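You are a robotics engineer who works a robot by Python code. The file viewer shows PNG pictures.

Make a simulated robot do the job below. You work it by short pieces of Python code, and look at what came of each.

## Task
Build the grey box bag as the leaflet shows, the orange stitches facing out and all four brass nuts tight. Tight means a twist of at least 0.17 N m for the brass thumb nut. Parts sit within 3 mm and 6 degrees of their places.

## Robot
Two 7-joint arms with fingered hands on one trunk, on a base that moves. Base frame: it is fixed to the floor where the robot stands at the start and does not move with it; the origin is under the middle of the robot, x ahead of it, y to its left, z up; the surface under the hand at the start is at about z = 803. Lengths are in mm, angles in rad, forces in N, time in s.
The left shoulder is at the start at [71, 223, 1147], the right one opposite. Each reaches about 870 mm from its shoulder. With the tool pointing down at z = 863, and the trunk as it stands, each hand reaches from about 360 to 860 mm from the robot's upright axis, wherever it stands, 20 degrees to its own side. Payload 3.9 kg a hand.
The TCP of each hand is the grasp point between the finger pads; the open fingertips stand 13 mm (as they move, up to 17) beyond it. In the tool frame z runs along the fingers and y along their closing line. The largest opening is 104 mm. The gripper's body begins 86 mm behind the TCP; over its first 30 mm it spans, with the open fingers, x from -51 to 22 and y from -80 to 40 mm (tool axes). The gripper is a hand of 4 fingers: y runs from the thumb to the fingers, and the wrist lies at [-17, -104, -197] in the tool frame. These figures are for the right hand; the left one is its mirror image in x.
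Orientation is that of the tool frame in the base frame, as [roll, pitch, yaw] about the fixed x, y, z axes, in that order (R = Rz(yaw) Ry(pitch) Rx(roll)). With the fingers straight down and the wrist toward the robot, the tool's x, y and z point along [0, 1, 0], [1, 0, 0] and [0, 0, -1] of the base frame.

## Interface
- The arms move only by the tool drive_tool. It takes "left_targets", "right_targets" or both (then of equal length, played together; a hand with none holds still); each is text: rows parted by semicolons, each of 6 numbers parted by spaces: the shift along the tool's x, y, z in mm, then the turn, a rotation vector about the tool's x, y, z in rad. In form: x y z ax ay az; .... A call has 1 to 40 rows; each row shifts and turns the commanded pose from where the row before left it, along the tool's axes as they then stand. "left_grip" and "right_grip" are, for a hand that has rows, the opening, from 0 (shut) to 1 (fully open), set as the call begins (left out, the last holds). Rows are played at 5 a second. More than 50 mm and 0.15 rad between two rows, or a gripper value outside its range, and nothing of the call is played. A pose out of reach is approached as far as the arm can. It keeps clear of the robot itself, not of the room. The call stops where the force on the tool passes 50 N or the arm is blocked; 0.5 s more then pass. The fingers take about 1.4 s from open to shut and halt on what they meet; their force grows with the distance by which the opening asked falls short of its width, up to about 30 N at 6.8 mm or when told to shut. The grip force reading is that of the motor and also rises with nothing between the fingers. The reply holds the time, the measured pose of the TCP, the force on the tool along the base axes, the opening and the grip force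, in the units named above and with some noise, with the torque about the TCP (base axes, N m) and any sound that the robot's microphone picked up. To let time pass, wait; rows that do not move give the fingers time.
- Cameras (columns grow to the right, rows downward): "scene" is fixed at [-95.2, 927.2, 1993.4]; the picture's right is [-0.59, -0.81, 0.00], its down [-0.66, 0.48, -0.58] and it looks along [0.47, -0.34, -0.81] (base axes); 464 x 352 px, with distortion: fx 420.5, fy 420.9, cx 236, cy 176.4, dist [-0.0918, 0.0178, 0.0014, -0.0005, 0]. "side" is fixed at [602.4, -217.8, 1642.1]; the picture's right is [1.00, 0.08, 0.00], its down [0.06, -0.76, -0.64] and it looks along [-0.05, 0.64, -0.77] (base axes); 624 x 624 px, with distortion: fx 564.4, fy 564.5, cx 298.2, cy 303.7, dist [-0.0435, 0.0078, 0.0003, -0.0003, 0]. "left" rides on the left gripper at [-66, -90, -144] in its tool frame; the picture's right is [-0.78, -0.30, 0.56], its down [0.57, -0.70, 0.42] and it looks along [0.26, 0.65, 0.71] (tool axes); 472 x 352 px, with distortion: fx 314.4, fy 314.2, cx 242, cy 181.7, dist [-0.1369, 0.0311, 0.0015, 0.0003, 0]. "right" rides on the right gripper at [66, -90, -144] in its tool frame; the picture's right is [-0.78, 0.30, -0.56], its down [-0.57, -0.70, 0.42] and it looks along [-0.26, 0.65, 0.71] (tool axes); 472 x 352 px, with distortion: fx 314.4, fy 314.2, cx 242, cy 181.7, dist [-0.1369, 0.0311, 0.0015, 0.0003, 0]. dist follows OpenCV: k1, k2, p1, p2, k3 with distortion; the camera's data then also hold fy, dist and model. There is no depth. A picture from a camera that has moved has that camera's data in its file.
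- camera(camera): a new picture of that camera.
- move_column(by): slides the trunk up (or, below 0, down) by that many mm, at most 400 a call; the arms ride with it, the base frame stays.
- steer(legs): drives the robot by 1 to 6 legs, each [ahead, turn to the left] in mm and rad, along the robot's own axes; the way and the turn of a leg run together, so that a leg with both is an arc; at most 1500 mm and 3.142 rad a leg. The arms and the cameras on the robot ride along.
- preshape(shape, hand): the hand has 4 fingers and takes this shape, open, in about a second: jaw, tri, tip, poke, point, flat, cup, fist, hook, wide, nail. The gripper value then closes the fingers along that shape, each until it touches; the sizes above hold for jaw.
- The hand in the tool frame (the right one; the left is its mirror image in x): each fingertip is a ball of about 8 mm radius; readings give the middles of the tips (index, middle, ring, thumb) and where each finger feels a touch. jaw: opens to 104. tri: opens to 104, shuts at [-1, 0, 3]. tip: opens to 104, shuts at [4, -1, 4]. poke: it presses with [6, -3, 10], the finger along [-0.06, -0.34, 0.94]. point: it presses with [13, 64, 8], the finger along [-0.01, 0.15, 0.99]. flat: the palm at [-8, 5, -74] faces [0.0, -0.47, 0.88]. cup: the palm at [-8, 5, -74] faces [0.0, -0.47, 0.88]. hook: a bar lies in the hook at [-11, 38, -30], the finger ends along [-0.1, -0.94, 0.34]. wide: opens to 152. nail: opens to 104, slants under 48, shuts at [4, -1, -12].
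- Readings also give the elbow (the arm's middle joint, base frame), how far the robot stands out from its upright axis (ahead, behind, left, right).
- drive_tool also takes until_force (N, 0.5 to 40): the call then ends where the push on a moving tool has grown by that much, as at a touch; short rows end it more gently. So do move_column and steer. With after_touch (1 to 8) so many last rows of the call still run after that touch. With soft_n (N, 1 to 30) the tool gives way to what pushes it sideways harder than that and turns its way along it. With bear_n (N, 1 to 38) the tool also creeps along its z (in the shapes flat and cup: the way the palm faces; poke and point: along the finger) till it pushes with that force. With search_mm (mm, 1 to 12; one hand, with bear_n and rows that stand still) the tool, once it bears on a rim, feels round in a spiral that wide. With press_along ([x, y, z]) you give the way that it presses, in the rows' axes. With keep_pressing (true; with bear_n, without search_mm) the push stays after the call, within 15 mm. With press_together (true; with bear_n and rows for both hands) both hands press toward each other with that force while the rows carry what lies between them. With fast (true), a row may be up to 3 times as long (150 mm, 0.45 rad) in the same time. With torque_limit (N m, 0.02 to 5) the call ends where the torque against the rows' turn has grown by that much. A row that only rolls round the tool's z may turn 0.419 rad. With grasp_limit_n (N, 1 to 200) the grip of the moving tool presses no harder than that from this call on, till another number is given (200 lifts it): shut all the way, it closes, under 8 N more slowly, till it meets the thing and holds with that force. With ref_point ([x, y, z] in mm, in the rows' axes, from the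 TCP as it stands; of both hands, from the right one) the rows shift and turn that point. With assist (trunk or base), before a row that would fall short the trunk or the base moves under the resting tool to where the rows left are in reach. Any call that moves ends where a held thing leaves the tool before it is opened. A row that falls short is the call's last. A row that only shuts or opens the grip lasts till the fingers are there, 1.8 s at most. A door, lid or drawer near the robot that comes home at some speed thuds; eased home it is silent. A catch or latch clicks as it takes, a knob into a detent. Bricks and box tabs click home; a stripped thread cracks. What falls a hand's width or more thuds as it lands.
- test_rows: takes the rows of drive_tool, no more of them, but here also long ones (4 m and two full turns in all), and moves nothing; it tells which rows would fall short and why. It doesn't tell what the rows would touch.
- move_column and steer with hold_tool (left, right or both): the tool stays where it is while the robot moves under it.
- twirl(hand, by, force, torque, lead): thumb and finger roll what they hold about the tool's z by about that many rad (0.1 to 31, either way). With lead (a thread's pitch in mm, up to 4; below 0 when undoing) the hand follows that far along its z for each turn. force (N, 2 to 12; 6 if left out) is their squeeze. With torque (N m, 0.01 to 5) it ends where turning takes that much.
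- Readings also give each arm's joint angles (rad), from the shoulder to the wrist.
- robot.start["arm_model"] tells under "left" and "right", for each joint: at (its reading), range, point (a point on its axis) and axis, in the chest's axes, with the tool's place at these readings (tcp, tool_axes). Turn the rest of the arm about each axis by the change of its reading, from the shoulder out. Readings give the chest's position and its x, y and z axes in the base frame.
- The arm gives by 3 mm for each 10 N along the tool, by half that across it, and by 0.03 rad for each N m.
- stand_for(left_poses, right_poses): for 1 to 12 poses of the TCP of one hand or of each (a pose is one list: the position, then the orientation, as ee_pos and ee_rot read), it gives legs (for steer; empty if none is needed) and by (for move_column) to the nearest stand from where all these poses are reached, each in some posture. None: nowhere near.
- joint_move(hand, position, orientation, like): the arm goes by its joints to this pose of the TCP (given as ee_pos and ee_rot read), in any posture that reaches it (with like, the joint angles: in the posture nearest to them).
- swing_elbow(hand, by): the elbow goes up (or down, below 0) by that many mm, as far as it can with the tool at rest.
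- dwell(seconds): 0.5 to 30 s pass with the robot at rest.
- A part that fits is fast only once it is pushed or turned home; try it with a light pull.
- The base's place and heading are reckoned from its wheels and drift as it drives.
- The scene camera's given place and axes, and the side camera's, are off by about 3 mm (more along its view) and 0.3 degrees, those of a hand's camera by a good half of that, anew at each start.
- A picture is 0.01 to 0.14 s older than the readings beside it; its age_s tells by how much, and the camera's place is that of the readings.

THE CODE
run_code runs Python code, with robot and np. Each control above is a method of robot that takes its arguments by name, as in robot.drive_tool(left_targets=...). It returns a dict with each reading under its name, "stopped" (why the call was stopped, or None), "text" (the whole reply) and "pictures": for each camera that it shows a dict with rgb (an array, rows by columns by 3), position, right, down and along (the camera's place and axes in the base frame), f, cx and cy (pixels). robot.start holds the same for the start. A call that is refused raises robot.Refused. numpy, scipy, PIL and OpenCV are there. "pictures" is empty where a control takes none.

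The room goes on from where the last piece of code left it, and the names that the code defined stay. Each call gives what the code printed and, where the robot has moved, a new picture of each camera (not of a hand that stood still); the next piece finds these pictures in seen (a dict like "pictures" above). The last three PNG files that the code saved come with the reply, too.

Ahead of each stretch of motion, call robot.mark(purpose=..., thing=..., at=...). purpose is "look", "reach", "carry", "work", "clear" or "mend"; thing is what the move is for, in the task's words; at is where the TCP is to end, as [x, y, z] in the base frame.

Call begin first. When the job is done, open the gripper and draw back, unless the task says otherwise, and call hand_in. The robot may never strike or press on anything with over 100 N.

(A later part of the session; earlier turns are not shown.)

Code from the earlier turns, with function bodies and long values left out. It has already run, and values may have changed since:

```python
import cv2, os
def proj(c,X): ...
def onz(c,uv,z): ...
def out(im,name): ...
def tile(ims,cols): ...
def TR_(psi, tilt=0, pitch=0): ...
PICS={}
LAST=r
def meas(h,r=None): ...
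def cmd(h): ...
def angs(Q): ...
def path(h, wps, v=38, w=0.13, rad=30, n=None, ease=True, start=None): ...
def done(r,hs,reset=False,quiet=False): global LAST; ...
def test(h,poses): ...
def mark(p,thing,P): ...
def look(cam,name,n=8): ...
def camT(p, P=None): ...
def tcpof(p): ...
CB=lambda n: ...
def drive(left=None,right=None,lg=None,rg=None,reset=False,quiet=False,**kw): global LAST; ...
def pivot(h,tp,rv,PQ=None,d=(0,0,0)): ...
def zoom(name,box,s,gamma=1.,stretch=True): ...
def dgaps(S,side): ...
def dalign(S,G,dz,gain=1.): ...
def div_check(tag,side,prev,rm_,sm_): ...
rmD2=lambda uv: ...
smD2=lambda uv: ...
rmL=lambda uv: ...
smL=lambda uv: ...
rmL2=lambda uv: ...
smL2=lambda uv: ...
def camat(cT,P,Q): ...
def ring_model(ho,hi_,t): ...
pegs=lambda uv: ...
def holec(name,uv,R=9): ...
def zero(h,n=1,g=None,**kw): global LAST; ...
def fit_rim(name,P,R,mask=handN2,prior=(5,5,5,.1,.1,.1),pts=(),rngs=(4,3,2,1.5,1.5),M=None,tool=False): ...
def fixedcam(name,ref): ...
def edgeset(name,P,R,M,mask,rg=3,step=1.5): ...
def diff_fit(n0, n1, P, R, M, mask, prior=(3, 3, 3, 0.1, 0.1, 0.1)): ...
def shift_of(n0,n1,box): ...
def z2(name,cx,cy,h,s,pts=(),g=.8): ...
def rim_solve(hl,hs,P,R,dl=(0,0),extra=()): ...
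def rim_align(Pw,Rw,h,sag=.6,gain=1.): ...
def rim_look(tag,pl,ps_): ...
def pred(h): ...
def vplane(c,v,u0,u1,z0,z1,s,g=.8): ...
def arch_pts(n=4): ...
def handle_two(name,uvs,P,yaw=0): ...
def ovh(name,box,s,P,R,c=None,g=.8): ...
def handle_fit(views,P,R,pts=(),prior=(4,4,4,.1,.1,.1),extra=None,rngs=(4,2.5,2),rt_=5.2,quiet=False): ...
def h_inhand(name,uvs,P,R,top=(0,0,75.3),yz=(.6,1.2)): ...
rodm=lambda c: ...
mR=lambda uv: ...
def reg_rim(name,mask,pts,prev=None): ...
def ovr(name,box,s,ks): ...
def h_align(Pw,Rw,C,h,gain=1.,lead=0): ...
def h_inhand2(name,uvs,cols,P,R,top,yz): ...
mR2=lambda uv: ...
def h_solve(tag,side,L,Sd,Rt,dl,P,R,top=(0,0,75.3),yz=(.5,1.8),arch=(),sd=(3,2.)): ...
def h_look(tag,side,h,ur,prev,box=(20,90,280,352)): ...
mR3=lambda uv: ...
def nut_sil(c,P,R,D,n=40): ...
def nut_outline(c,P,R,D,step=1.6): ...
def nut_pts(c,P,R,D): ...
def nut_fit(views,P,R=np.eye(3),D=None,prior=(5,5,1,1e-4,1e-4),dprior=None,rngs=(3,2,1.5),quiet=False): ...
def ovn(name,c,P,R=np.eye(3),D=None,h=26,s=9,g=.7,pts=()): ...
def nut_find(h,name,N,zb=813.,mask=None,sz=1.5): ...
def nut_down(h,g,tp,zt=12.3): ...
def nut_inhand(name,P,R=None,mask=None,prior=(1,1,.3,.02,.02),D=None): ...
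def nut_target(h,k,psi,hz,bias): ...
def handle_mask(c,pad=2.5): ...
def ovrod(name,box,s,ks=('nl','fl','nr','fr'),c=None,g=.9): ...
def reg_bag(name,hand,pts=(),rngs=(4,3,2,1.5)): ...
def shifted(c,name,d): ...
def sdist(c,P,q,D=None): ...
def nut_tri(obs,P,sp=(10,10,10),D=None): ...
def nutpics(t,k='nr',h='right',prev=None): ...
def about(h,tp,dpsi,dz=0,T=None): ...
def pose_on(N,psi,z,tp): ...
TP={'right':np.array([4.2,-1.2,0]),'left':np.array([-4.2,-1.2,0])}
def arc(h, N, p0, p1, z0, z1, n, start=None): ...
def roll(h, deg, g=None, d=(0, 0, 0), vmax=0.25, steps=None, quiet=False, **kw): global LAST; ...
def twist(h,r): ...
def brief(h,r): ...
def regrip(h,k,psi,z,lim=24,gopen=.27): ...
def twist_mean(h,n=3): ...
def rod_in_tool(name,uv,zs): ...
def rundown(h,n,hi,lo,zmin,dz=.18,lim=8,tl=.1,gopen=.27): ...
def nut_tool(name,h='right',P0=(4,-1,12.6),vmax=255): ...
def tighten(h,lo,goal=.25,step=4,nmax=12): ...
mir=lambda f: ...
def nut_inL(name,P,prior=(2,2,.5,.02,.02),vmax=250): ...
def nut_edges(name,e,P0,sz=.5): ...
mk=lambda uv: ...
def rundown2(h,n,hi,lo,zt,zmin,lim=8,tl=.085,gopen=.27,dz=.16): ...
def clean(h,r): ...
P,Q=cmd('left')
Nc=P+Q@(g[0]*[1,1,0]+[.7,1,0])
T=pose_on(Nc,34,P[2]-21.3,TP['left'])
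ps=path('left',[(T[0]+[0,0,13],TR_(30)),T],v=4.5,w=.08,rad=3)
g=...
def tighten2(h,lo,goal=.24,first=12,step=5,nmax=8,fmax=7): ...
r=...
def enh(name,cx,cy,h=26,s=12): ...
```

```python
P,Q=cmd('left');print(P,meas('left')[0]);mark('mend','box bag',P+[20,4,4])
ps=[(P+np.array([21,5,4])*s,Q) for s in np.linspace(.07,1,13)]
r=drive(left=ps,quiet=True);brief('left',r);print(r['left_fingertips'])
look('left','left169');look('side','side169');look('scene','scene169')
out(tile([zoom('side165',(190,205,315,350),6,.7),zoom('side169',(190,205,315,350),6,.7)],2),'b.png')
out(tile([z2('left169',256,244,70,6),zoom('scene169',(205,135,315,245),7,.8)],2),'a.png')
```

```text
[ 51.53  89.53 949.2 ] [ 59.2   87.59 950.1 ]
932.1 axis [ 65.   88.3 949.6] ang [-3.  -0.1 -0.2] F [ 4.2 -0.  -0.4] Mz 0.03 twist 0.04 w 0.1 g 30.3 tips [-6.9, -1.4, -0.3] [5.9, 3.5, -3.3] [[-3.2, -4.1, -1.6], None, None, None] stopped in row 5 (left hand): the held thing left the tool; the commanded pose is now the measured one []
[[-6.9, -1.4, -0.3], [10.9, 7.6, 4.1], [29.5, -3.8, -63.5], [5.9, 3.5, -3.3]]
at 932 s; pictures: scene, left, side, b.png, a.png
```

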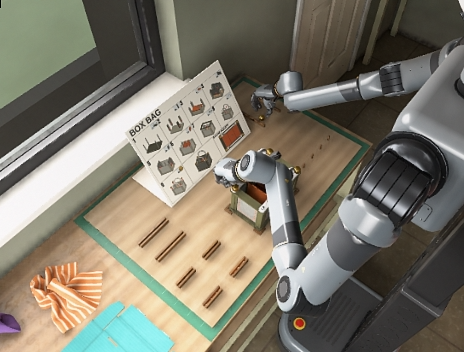

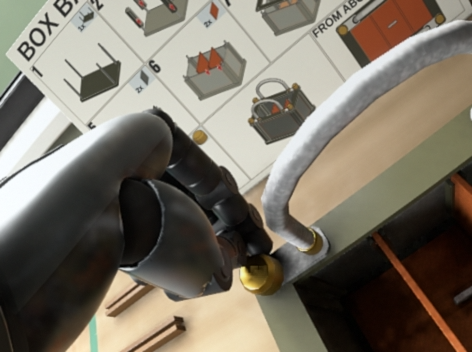

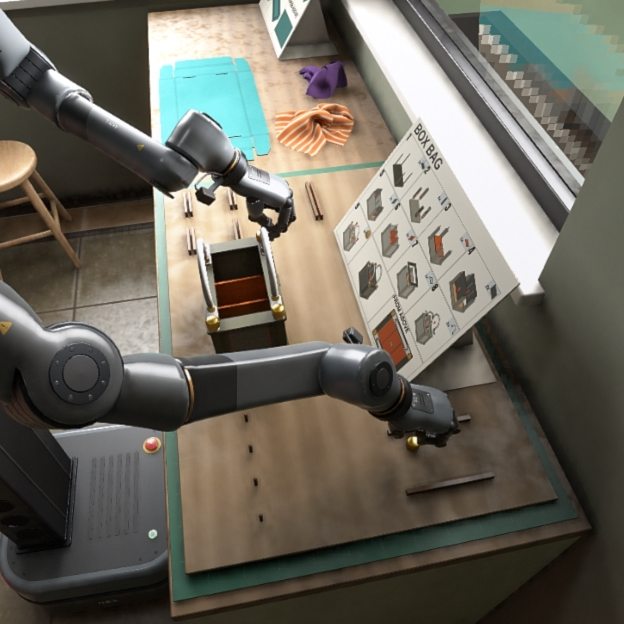

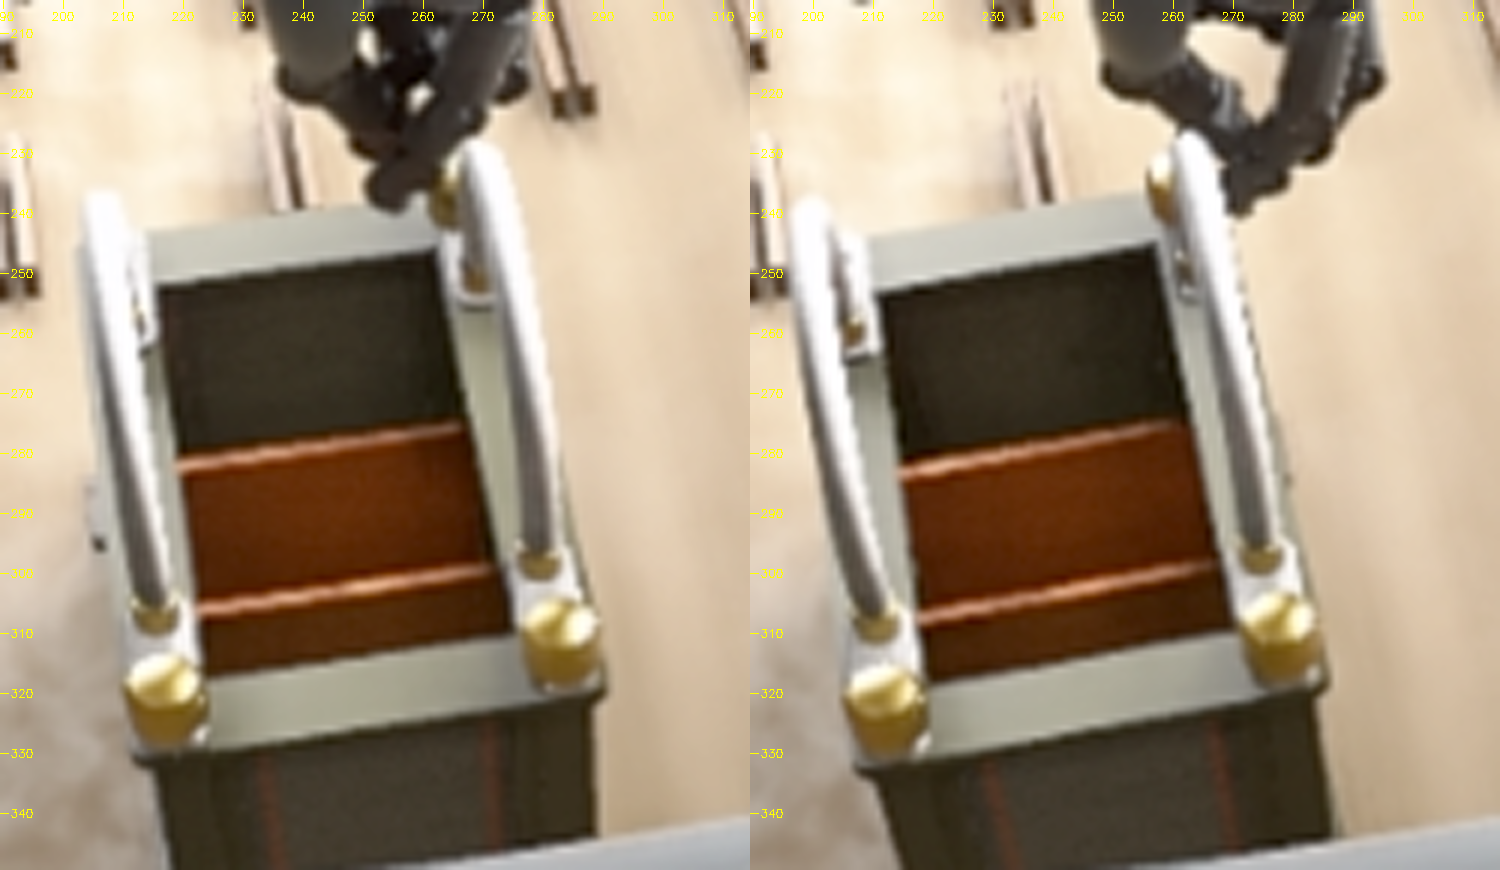

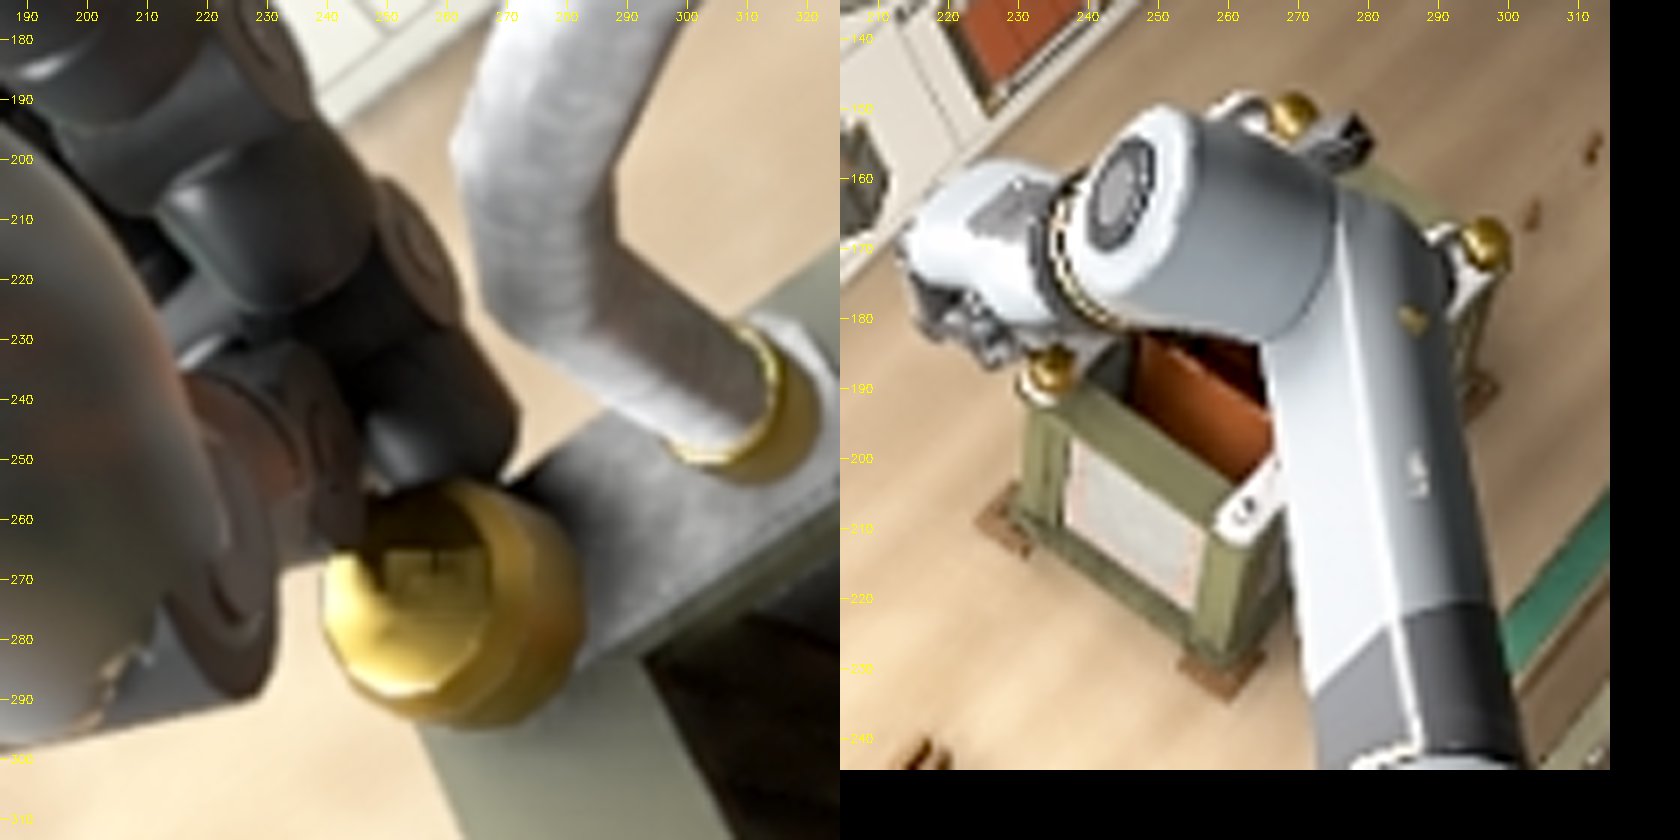

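```python
P,Q=cmd('left');mark('mend','box bag',P+[15,3,0])
ps=[(P+np.array([15,3,0])*s,Q) for s in np.linspace(.1,1,10)]
r=drive(left=ps,quiet=True);brief('left',r);print(r['left_fingertips'])
look('left','left170');look('side','side170');look('scene','scene170')
out(tile([zoom('side165',(190,205,315,350),6,.7),zoom('side170',(190,205,315,350),6,.7)],2),'b.png')
out(tile([z2('left170',256,264,70,6),zoom('scene170',(205,135,315,245),7,.8)],2),'a.png')
```

```text
935.3 axis [ 77.1  92.1 948.3] ang [-2.9  0.   0.1] F [-0.2 -0.1  1.1] Mz -0.01 twist -0.01 w 0.1 g 16.0 tips [-7.7, -3.8, 0.3] [4.8, 1.7, 0.3] None  []
[[-7.7, -3.8, 0.3], [11.5, 6.0, 4.9], [30.3, -6.4, -59.2], [4.8, 1.7, 0.3]]
at 935 s; pictures: scene, left, side, b.png, a.png
```

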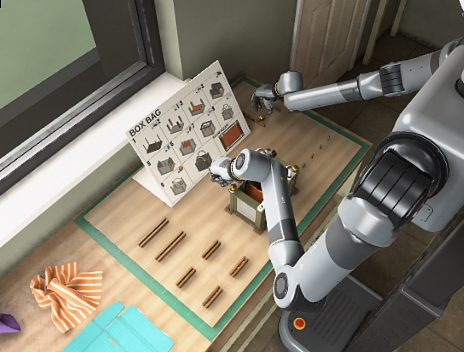

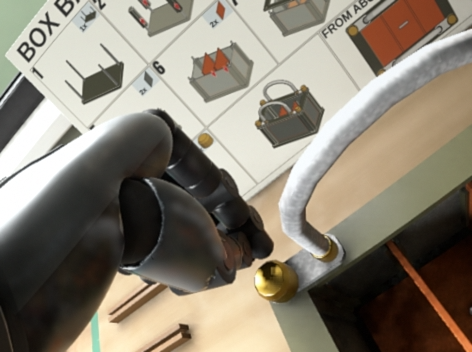

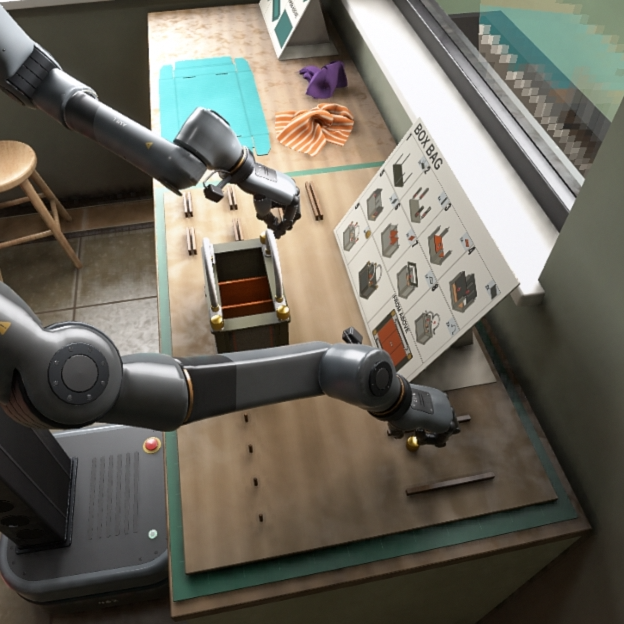

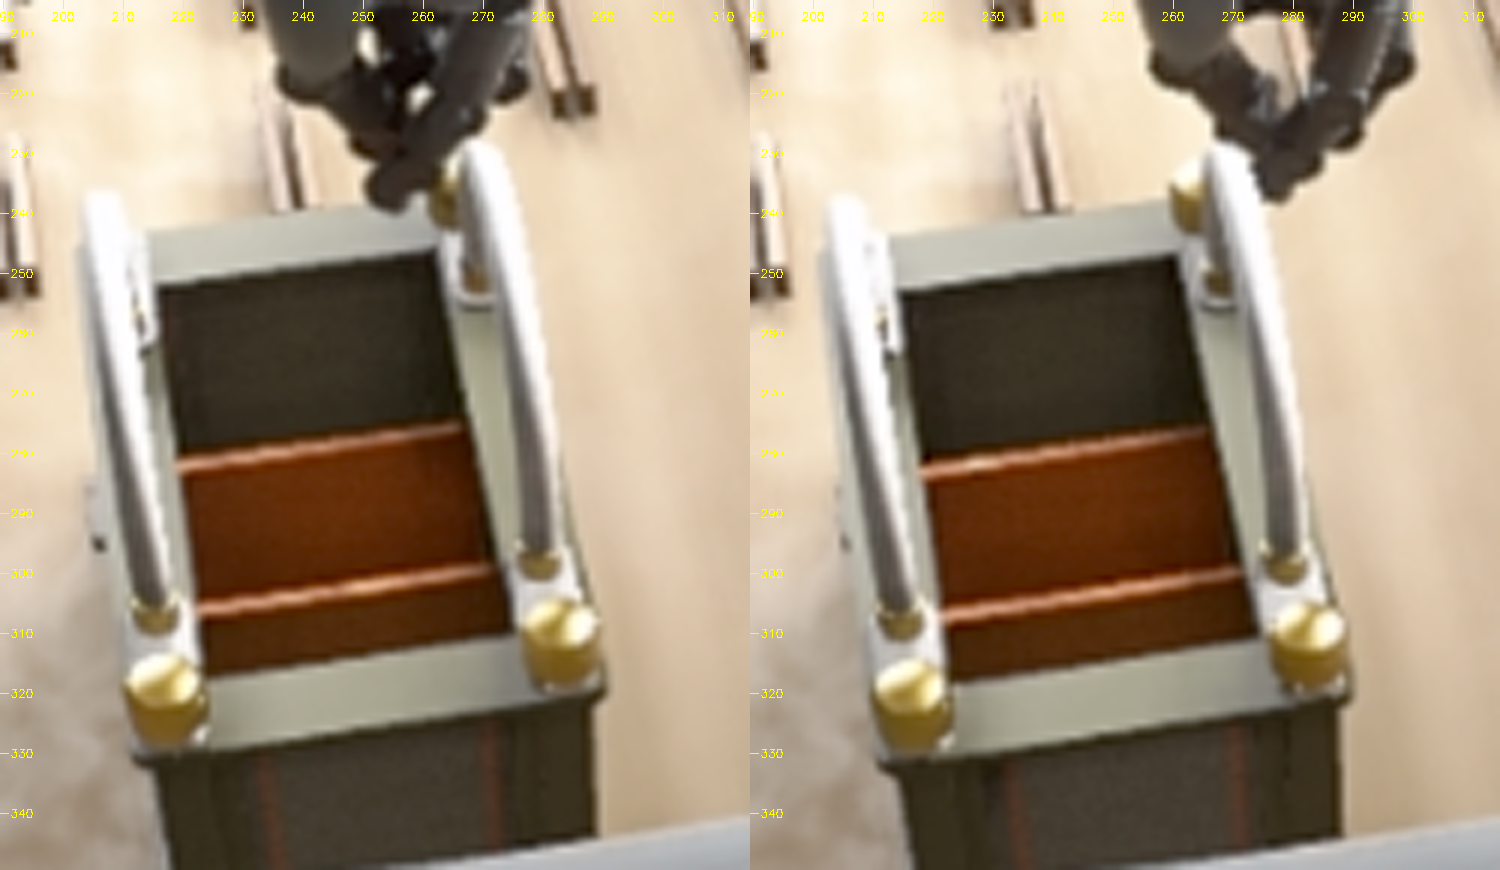

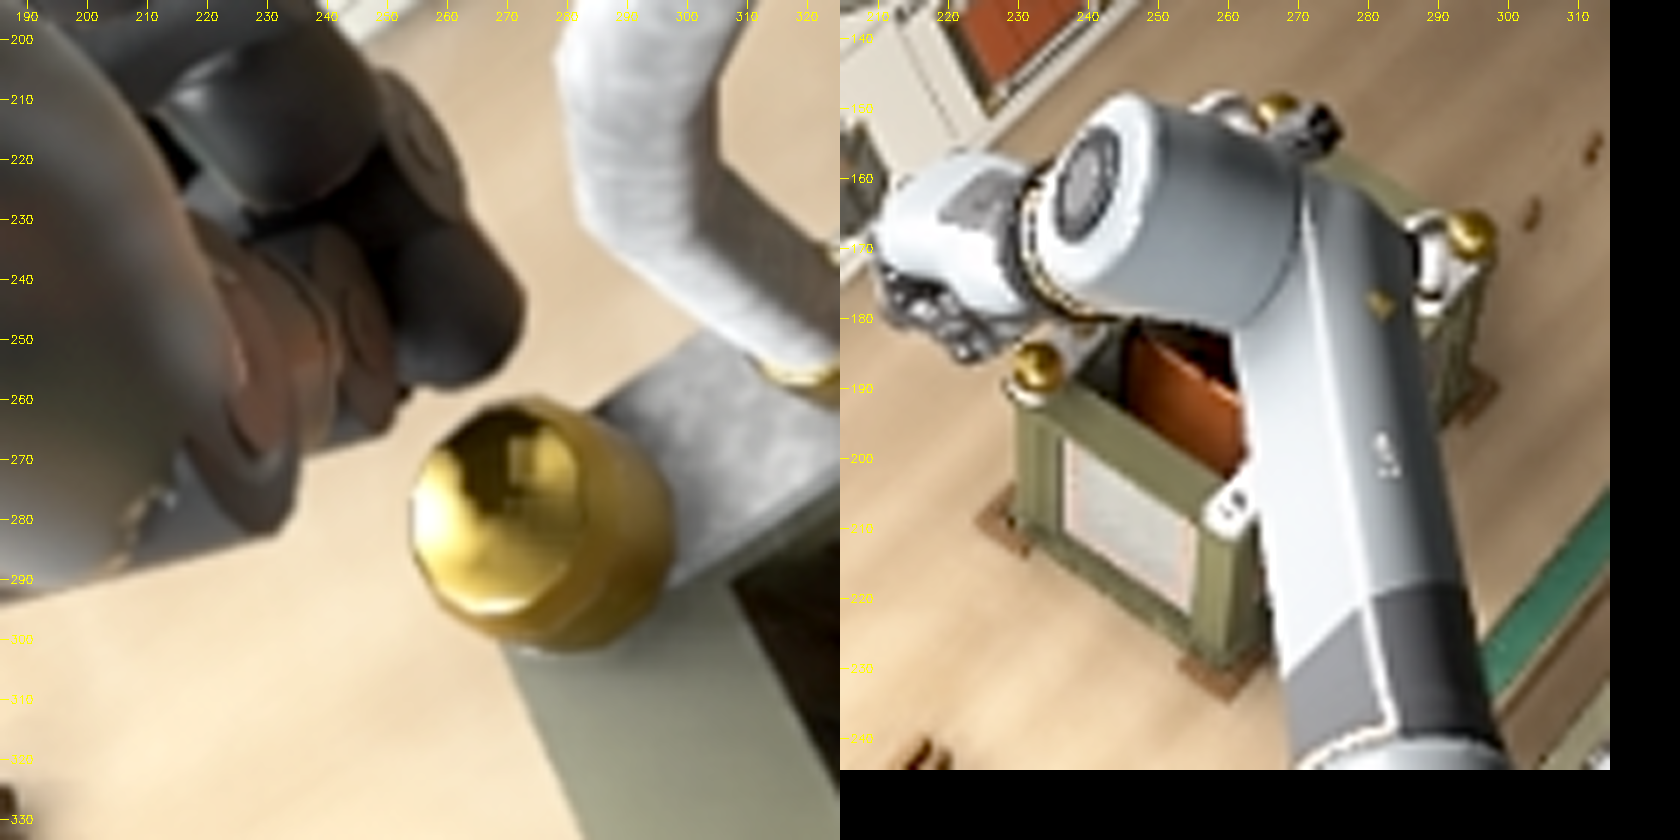

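```python
from scipy import ndimage as ndi
def topview(name,P,z,R=13,s=20):
    c=CB(name);a=np.arange(-R*s,R*s)/s;U,V=np.meshgrid(a,a);pts=np.c_[P[0]-V.ravel(),P[1]-U.ravel(),np.full(U.size,P[2]+z)]
    uv=proj(c,pts);f=PICS[name]['rgbf'].astype(np.float32)
    return np.dstack([ndi.map_coordinates(f[...,k],[uv[:,1],uv[:,0]],order=3).reshape(U.shape) for k in range(3)])
NP={}
for nm,g0 in(('left158',(-.7,-.5,11.5)),('left159',(-.5,0,9.5)),('left160',(0,-.3,10)),('left161',(-6.07,-3.33,30.6)),('left162',(-4.4,-2.2,9.2)),('left166',(5.3,1,33.5)),('left167',(.36,-.75,12)),('left170',None)):
    Pt,Qt=tcpof(PICS[nm])
    if g0 is None:g0=onz(camT(PICS[nm]),np.array([276,281.]),Pt[2]-936.5-7.3)+[0,0,7.3]
    m_=None if nm in('left161','left166','left170','left162') else (lambda uv:(uv[:,1]<264)&((uv[:,0]<256)|(uv[:,1]>247)))
    g=nut_fit([(camT(PICS[nm]),m_,1)],np.array(g0,float),np.diag([1.,-1,-1]),prior=(2,2,.3,1e-3,1e-3),rngs=(2.5,2,1.5),quiet=True);NP[nm]=Pt+Qt@g[0]
ims=[]
for nm in NP:
    im=np.clip(topview(nm,NP[nm],14.2,R=12,s=19),0,255);im=(255*(im/255)**.8).astype(np.uint8).copy();cv2.putText(im,nm,(5,20),0,.7,(255,0,255),2);ims.append(im)
out(tile(ims,4),'a.png')
```

```text
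at 935 s; pictures: a.png
```

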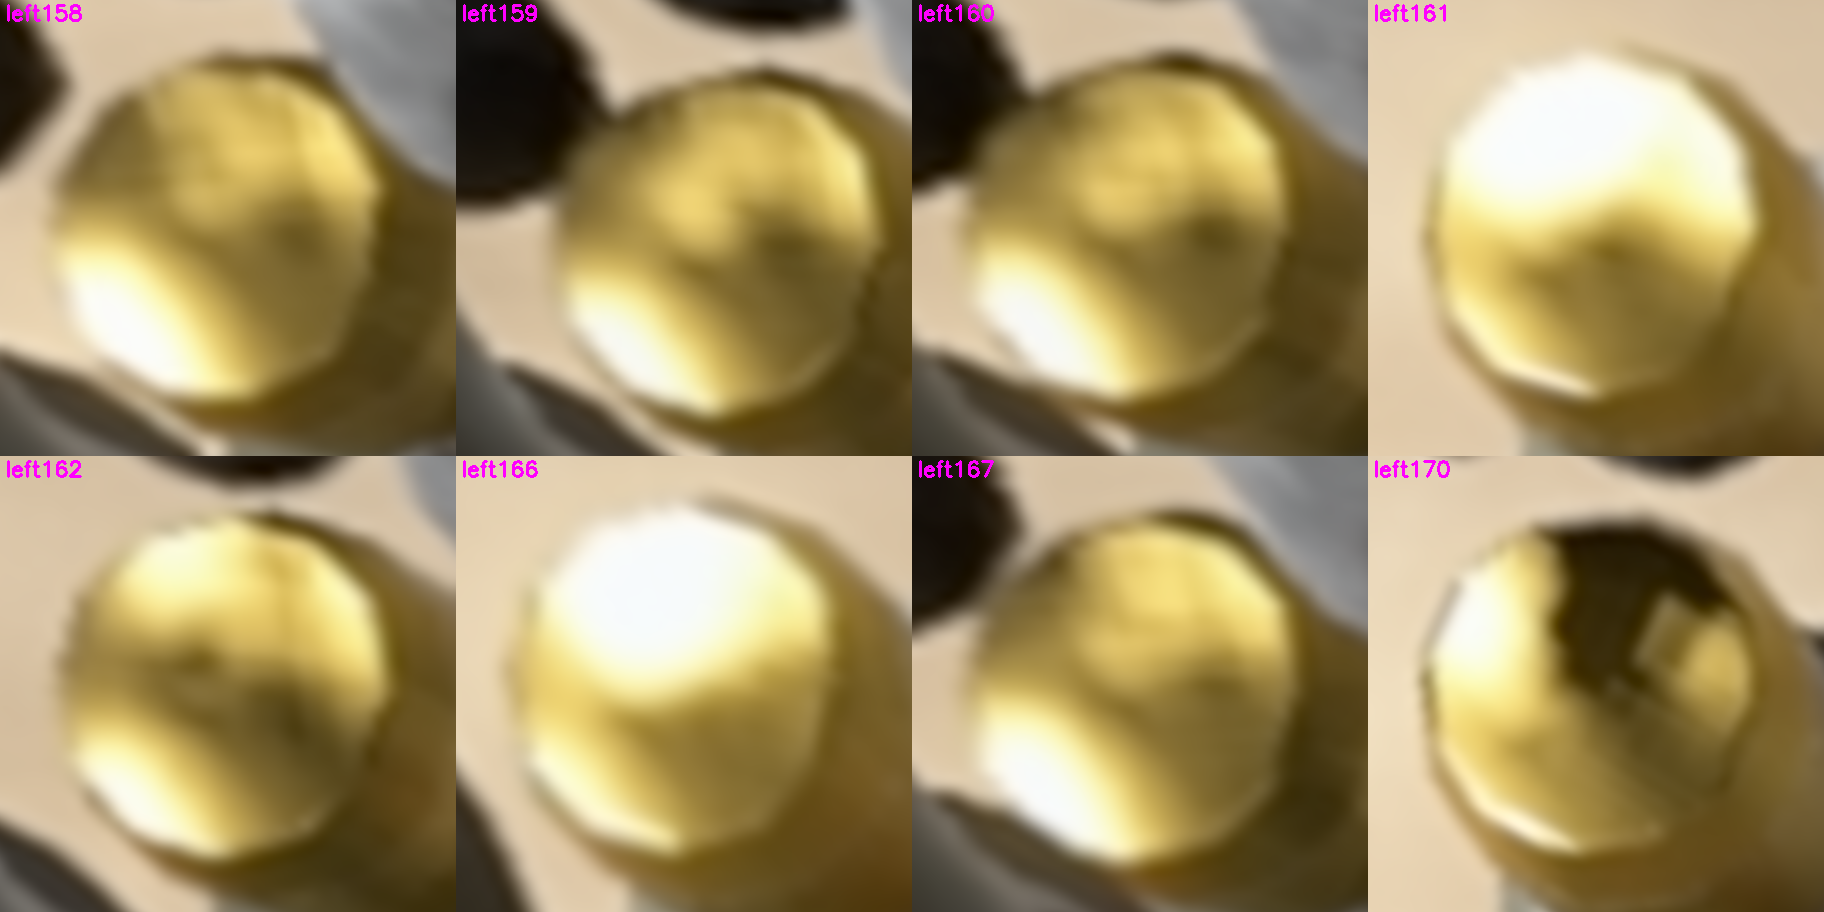

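```python
def facet_phase(name,P,z=14.2,n=12):
    im=topview(name,P,z,R=13,s=10);g=np.log(im.clip(1).sum(2)+30);g=cv2.GaussianBlur(g.astype(np.float32),(0,0),2)
    th=np.radians(np.arange(0,360,2.));rs=np.arange(7.6,10.4,.05);cx=cy=130.
    for it in range(3):
        S=ndi.map_coordinates(g,[cy-10*np.outer(np.cos(th),rs),cx+10*np.outer(np.sin(th),rs)],order=1);G=np.abs(np.gradient(S,axis=1))
        w=G.max(1);W=np.maximum(G-.7*w[:,None],0);rr=(W*rs).sum(1)/W.sum(1)
        A=np.c_[np.ones_like(th),np.cos(th),np.sin(th),np.cos(2*th),np.sin(2*th),np.cos(n*th),np.sin(n*th)];ww=np.minimum(w/np.median(w),1.5)
        for j in range(6):
            x=np.linalg.lstsq(A*ww[:,None],rr*ww,rcond=None)[0];e=rr-A@x;ww=np.minimum(w/np.median(w),1.5)/(1+(e/.2)**2)
        cy-=10*x[1];cx+=10*x[2]
    return round(np.degrees(np.arctan2(x[6],x[5]))/n%(360/n),1),round(np.hypot(x[5],x[6]),3),round(x[0],2)
for nm in NP:print(nm,facet_phase(nm,NP[nm]))
P,Q=cmd('left');Pm=meas('left')[0];print(P,Pm,NP['left170'])
Nc=NP['left170']+[.5,.7,0]+(P-Pm)*[1,1,0]
TP['left']=np.array([1.5,.6,3.])
def pose_p(N,psi,z,h,pitch=-8):
    Q=TR_(psi,0,pitch);return np.array([N[0],N[1],z])-Q@TP[h],Q
T=pose_p(Nc,22,967,'left');mark('mend','brass nut',T[0])
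ps=path('left',[(P+[1,0,19],Q),T],v=9,w=.09,rad=6);test('left',ps+[pose_p(Nc,p,945,'left') for p in(25,18,11,4,-3,-10,-16)])
r=drive(left=ps,quiet=True);brief('left',r)
```

```text
left158 (np.float64(12.4), np.float64(0.104), np.float64(9.27))
left159 (np.float64(20.8), np.float64(0.199), np.float64(9.27))
left160 (np.float64(12.7), np.float64(0.076), np.float64(9.07))
left161 (np.float64(1.1), np.float64(0.095), np.float64(8.69))
left162 (np.float64(2.2), np.float64(0.114), np.float64(8.91))
left166 (np.float64(2.6), np.float64(0.099), np.float64(8.54))
left167 (np.float64(8.0), np.float64(0.059), np.float64(9.35))
left170 (np.float64(3.5), np.float64(0.094), np.float64(8.57))
[ 79.28  89.8  949.6 ] [ 76.46  90.67 948.3 ] [ 50.24  87.21 936.54]
every row is in reach
left fingertips at the last pose, as now bent (base frame): [[469.0, 509.0, 945.0], [478.0, 526.0, 942.0], [457.0, 545.0, 1005.0], [474.0, 520.0, 947.0]]
937.9 axis [ 51.5  86.1 965.4] ang [22.2  0.3 -7.9] F [-0.1 -0.6 -0.9] Mz 0.03 twist 0.03 w 0.1 g 30.3 tips [-5.7, -3.9, -0.6] [4.6, 3.3, -0.2] None  []
at 938 s; pictures: scene, left, side
```

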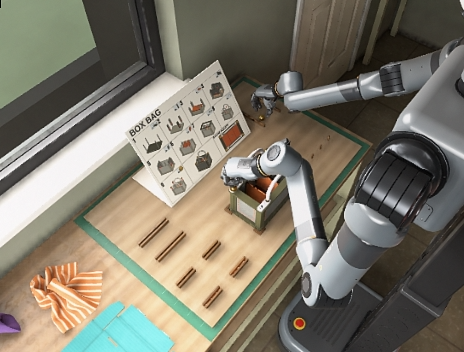

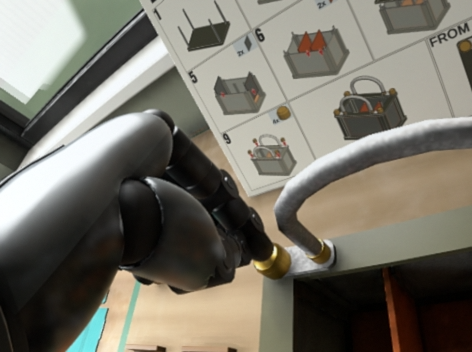

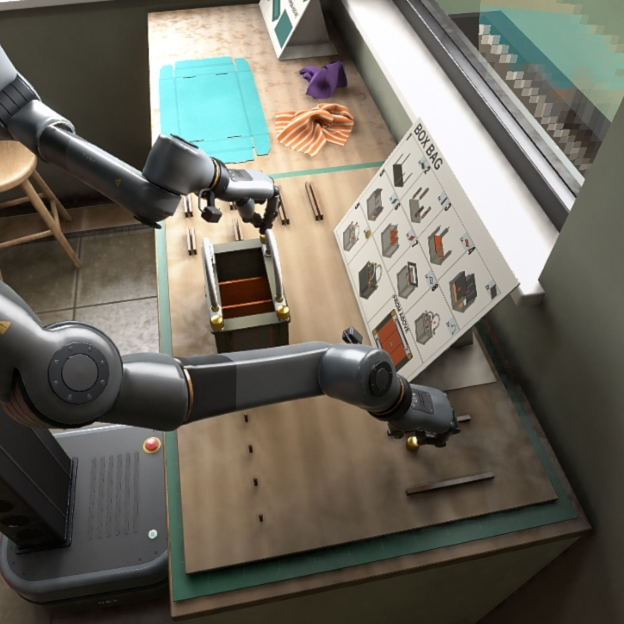

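```python
P,Q=cmd('left');Pm,Qm=meas('left');print(P,Pm)
r=zero('left',1,g=.28,grasp_limit_n=200)
look('left','left171');Pt,Qt=tcpof(PICS['left171'])
Pn,R_,_=nut_fit([(CB('left171'),lambda uv:(uv[:,1]<268)|(uv[:,0]>284),1)],np.array([51.5,87.2,936.5]),prior=(3,3,.3,1e-3,1e-3),rngs=(4,3,2,1.5))
out(ovn('left171',CB('left171'),Pn,h=48,s=8),'a.png');print('axis pt (picture)',Pt+Qt@TP['left'],'nut',Pn)
```

```text
[ 53.18  85.26 969.89] [ 51.14  84.33 968.3 ]
L t 941.2 P [ 51.1  84.6 968.1] ang [22.13  0.23 -7.94] dP [-2.1 -0.6 -1.8] dR [0.19 0.14 0.16] F [-0.1 -0.7  0.4] M [ 0.    0.01 -0.02] w 28.2 g 0.0 
   q [-0.023, 0.358, -0.789, 1.796, -0.529, -1.292, 1.346] elb [-345.  265. 1151.] tips [[-8.6, 22.6, 4.4], [11.3, 21.9, 3.5], [29.8, -7.4, -54.2], [0.4, -23.6, 3.0]]
   >> left_mean force: [-0.01, 0.13, 0.09]
   >> right_mean force: [0.03, 0.17, 0.21]
   >> left joints allow a turn about the tool's z of: [5.585, -1.047]
nut [ 51.94  86.59 936.44] tilt [0. 0.] D [10.45 10.    9.1  14.7 ] med [np.float64(0.31)] sd [0.26 0.24 0.29 0.06 0.06]
axis pt (picture) [ 51.39  87.39 967.12] nut [ 51.94  86.59 936.44]
at 941 s; pictures: scene, left, side, a.png
```

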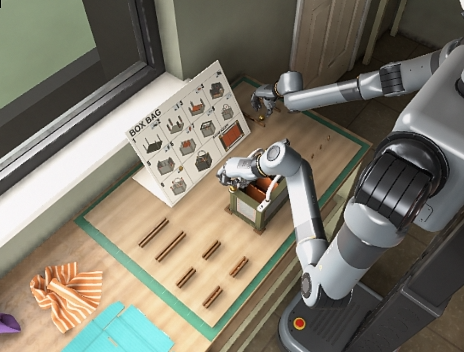

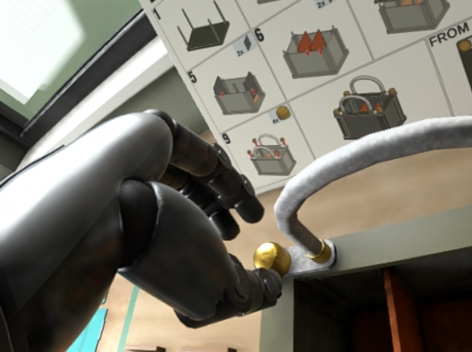

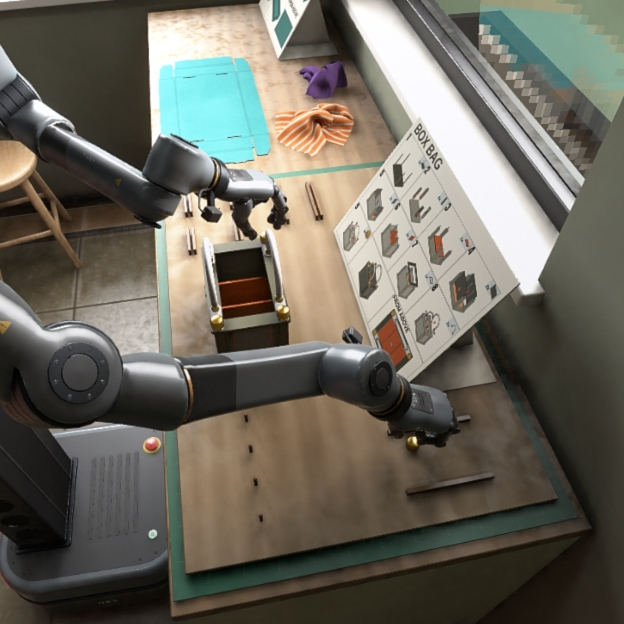

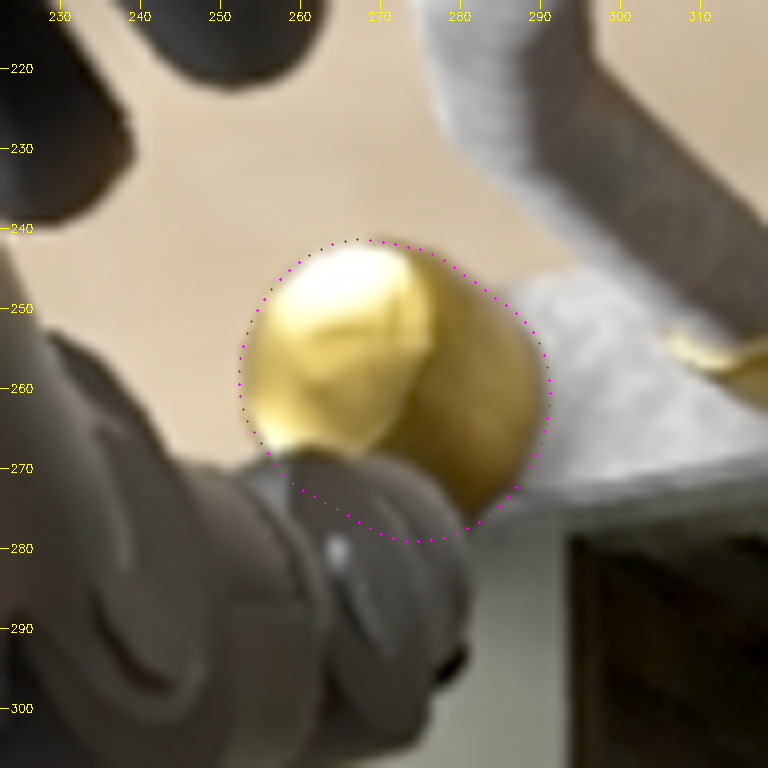

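```python
P,Q=cmd('left');ax=P+Q@TP['left'];Nc=ax[:2]+[.5,-.8]
T=pose_p(Nc,26,ax[2]-19.8,'left');mark('mend','brass nut',T[0])
r=drive(left=path('left',[T],v=4.5,w=.08),until_force=2.5,quiet=True);brief('left',r);print(meas('left')[0],cmd('left')[0])
look('left','left172');Pt,Qt=tcpof(PICS['left172']);Pm,Qm=meas('left')
Pn,R_,_=nut_fit([(CB('left172'),lambda uv:(uv[:,1]<264)&((uv[:,0]<256)|(uv[:,1]>243)),1)],np.r_[(Pt+Qt@TP['left'])[:2]-[.7,1],936.5+Pt[2]-Pm[2]],prior=(3,3,.3,1e-3,1e-3),rngs=(3,2,1.5))
out(ovn('left172',CB('left172'),Pn,h=48,s=8),'a.png');print('nut at grip height in tool',(Pn+[0,0,9]-Pt)@Qt)
```

```text
943.1 axis [ 52.4  86.7 945.8] ang [25.8  0.3 -7.9] F [-0.1 -0.4  0.6] Mz -0.02 twist -0.02 w 28.4 g 0.1 tips [-8.6, 22.6, 4.4] [0.4, -23.6, 3.0] None  []
[ 52.12  84.89 948.7 ] [ 53.8   84.44 950.09]
nut [ 52.04  84.9  936.11] tilt [0. 0.] D [10.45 10.    9.1  14.7 ] med [np.float64(0.41)] sd [0.25 0.29 0.29 0.06 0.06]
nut at grip height in tool [0.99 0.07 3.32]
at 943 s; pictures: scene, left, side, a.png
```

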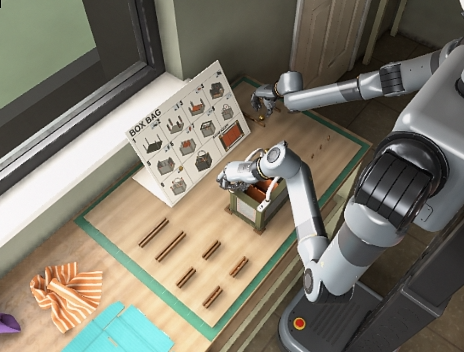

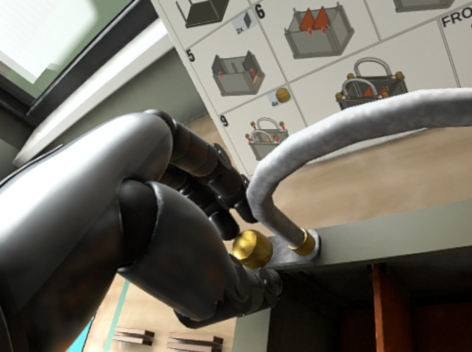

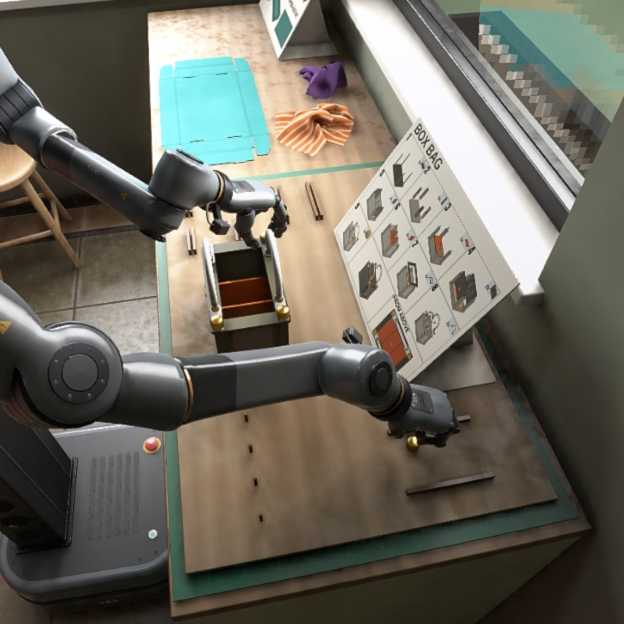

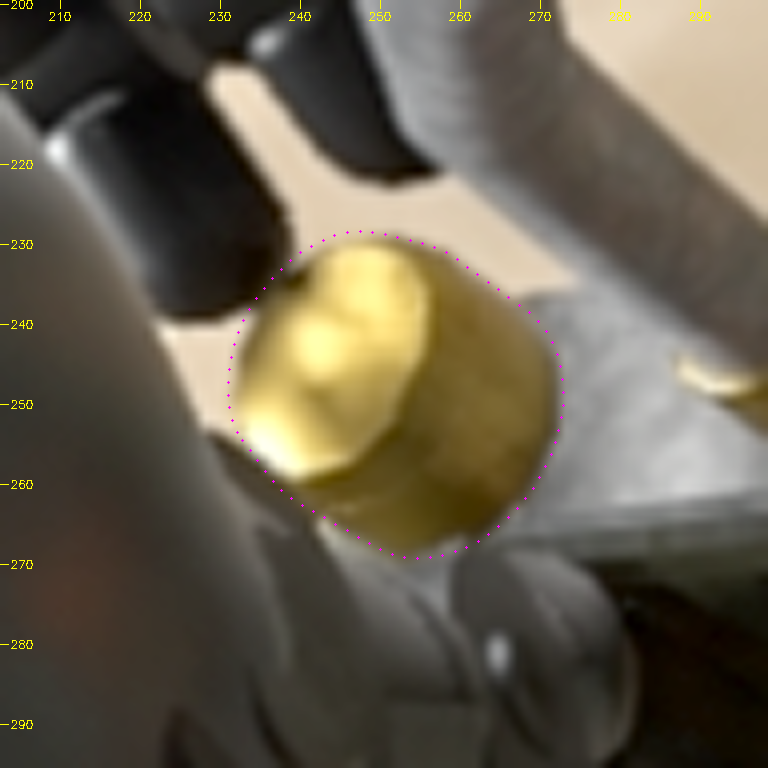

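```python
def tighten3(h,lo,goal=.25,first=12,step=5,nmax=8,fmax=7):
    ax=lambda r:(lambda P,Q:P+Q@TP[h])(*meas(h,r));a0=ax(LAST);ts=[];res='more'
    for i in range(nmax):
        s=first if i==0 else step
        psi=angs(cmd(h)[1])[0];psi=lo+((psi-lo+180)%360-180)
        if psi-s<lo or psi>lo+150:res='range';break
        T0=cmd(h);n=2 if s>8 else 1
        r=drive(**{h:[pivot(h,TP[h],(0,0,-s*(j+1)/n),T0) for j in range(n)]},quiet=True);brief(h,r);t=twist(h,r)
        if r['stopped']:res='stop';break
        if (ts and t<max(ts)-.09) or abs(ax(r)[2]-a0[2])>3 or np.linalg.norm((ax(r)-a0)[:2])>5:res='slip';break
        if np.linalg.norm(r[h+'_contact_force'])>fmax:res='force';break
        ts.append(t)
        if len(ts)>1 and (np.mean(ts[-2:])>=goal or t>goal+.04):res='tight';break
    r=robot.drive_tool(**{h+'_targets':'0 0 0 0 0 0',h+'_grip':.28});done(r,[h],quiet=True);brief(h,r);return res
mark('work','brass nut',cmd('left')[0])
r=robot.drive_tool(left_targets='0 0 0 0 0 0',left_grip=0.04);done(r,['left'],quiet=True);brief('left',r)
if clean('left',r) and r['left_grasp_force']>12:print(tighten3('left',-22,goal=.245))
look('left','left173');look('side','side173')
out(tile([z2('left173',256,244,48,8),zoom('side173',(190,205,315,350),5,.7)],2),'a.png')
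```

```text
944.2 axis [ 50.6  85.2 950.3] ang [25.9  0.2 -8.1] F [-2.3  0.4  8.9] Mz 0.02 twist 0.02 w 15.3 g 27.5 tips [-7.8, 13.1, 2.4] [0.1, -5.4, -0.8] [[-4.0, 12.4, 9.2], [6.8, 12.6, 10.9], None, [0.8, -5.5, 5.8]]  []
at 944 s; pictures: scene, left, side, a.png
```

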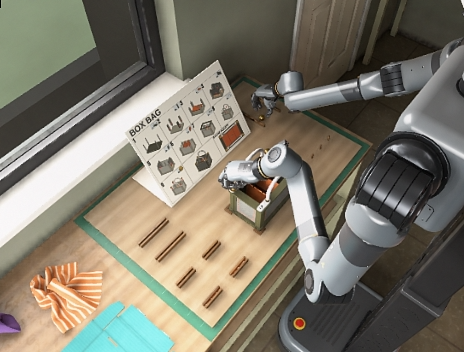

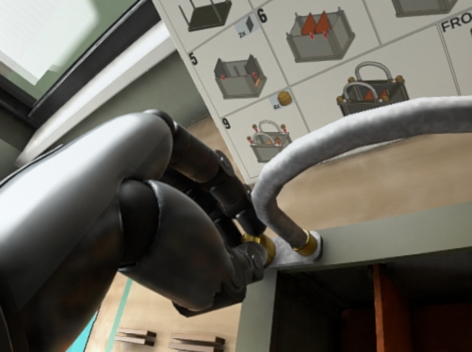

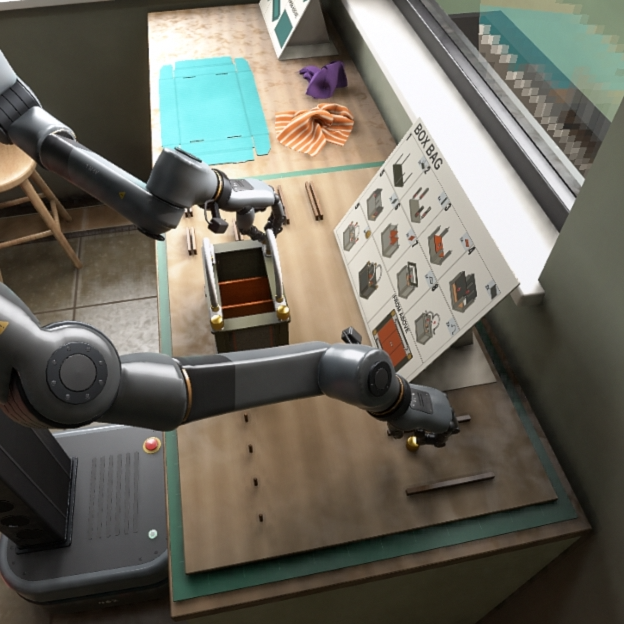

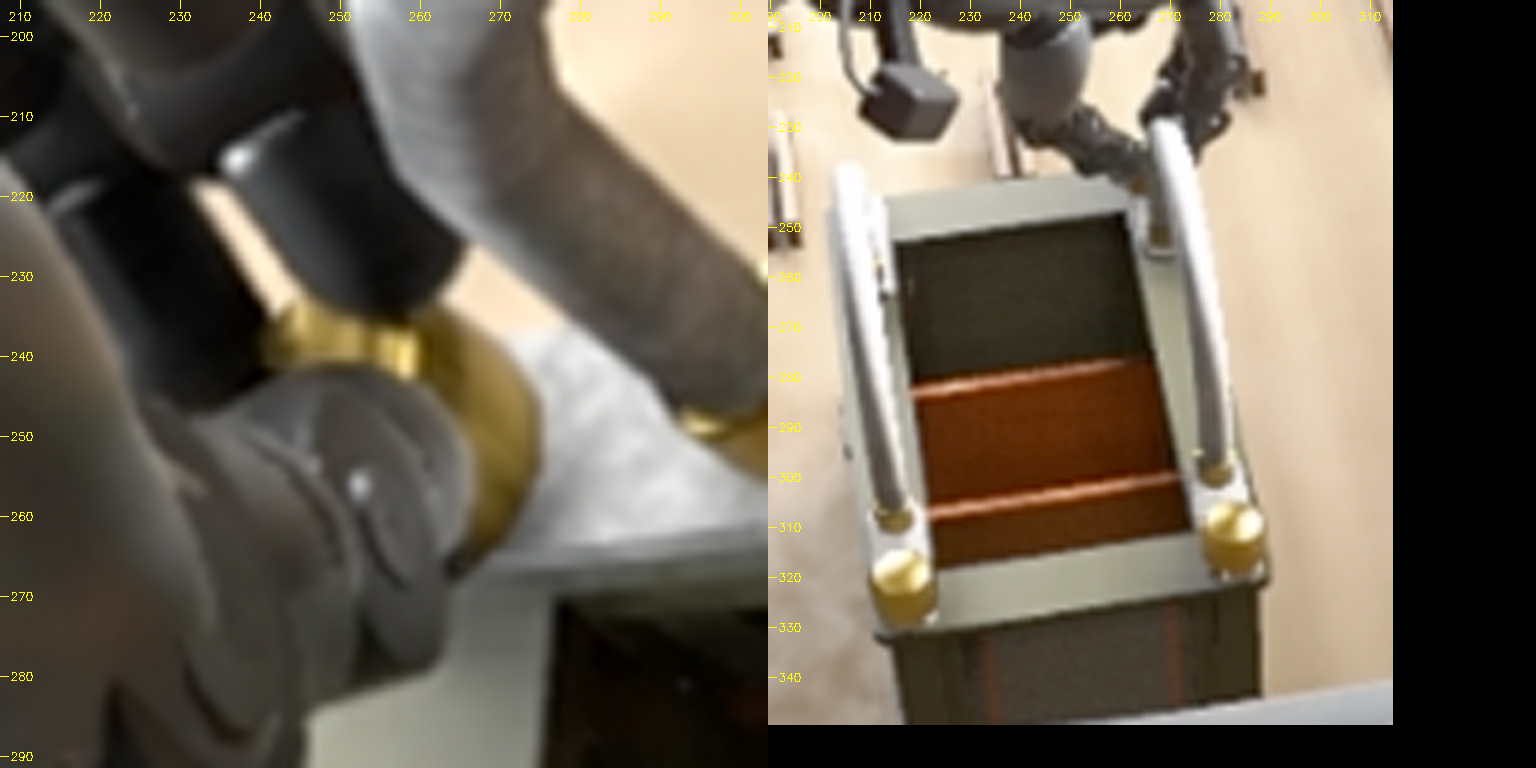

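```python
P,Q=cmd('left');ax=P+Q@TP['left'];T=pose_p(ax[:2],26,ax[2]-1.2,'left',-3);mark('mend','brass nut',T[0])
r=drive(left=[(P,Q)]+path('left',[T],n=3),lg=.28,grasp_limit_n=30,quiet=True);brief('left',r);print(meas('left')[0],cmd('left')[0])
look('left','left174');Pt,Qt=tcpof(PICS['left174']);Pm,Qm=meas('left')
Pn,R_,_=nut_fit([(CB('left174'),lambda uv:(uv[:,1]<264)&((uv[:,0]<256)|(uv[:,1]>243)),1)],np.r_[(Pt+Qt@TP['left'])[:2]-[.7,1],936.5+Pt[2]-Pm[2]],prior=(3,3,.3,1e-3,1e-3),rngs=(3,2,1.5))
out(ovn('left174',CB('left174'),Pn,h=48,s=8),'a.png');print('nut at grip height in tool',(Pn+[0,0,8]-Pt)@Qt);NP['left174']=Pn;print(facet_phase('left174',Pn))
```

```text
946.9 axis [ 51.7  86.4 944.3] ang [25.9  0.2 -3.1] F [ 0.3  0.4 -0.2] Mz -0.02 twist -0.02 w 30.3 g 0.0 tips [-8.7, 22.6, 3.9] [0.5, -22.9, 4.0] None  []
[ 51.66  84.71 947.3 ] [ 54.03  84.55 948.96]
nut [ 50.97  84.82 936.91] tilt [0. 0.] D [10.45 10.    9.1  14.7 ] med [np.float64(0.54)] sd [0.23 0.29 0.29 0.06 0.06]
nut at grip height in tool [-0.23 -1.05  2.82]
(np.float64(10.7), np.float64(0.103), np.float64(9.06))
at 947 s; pictures: scene, left, side, a.png
```

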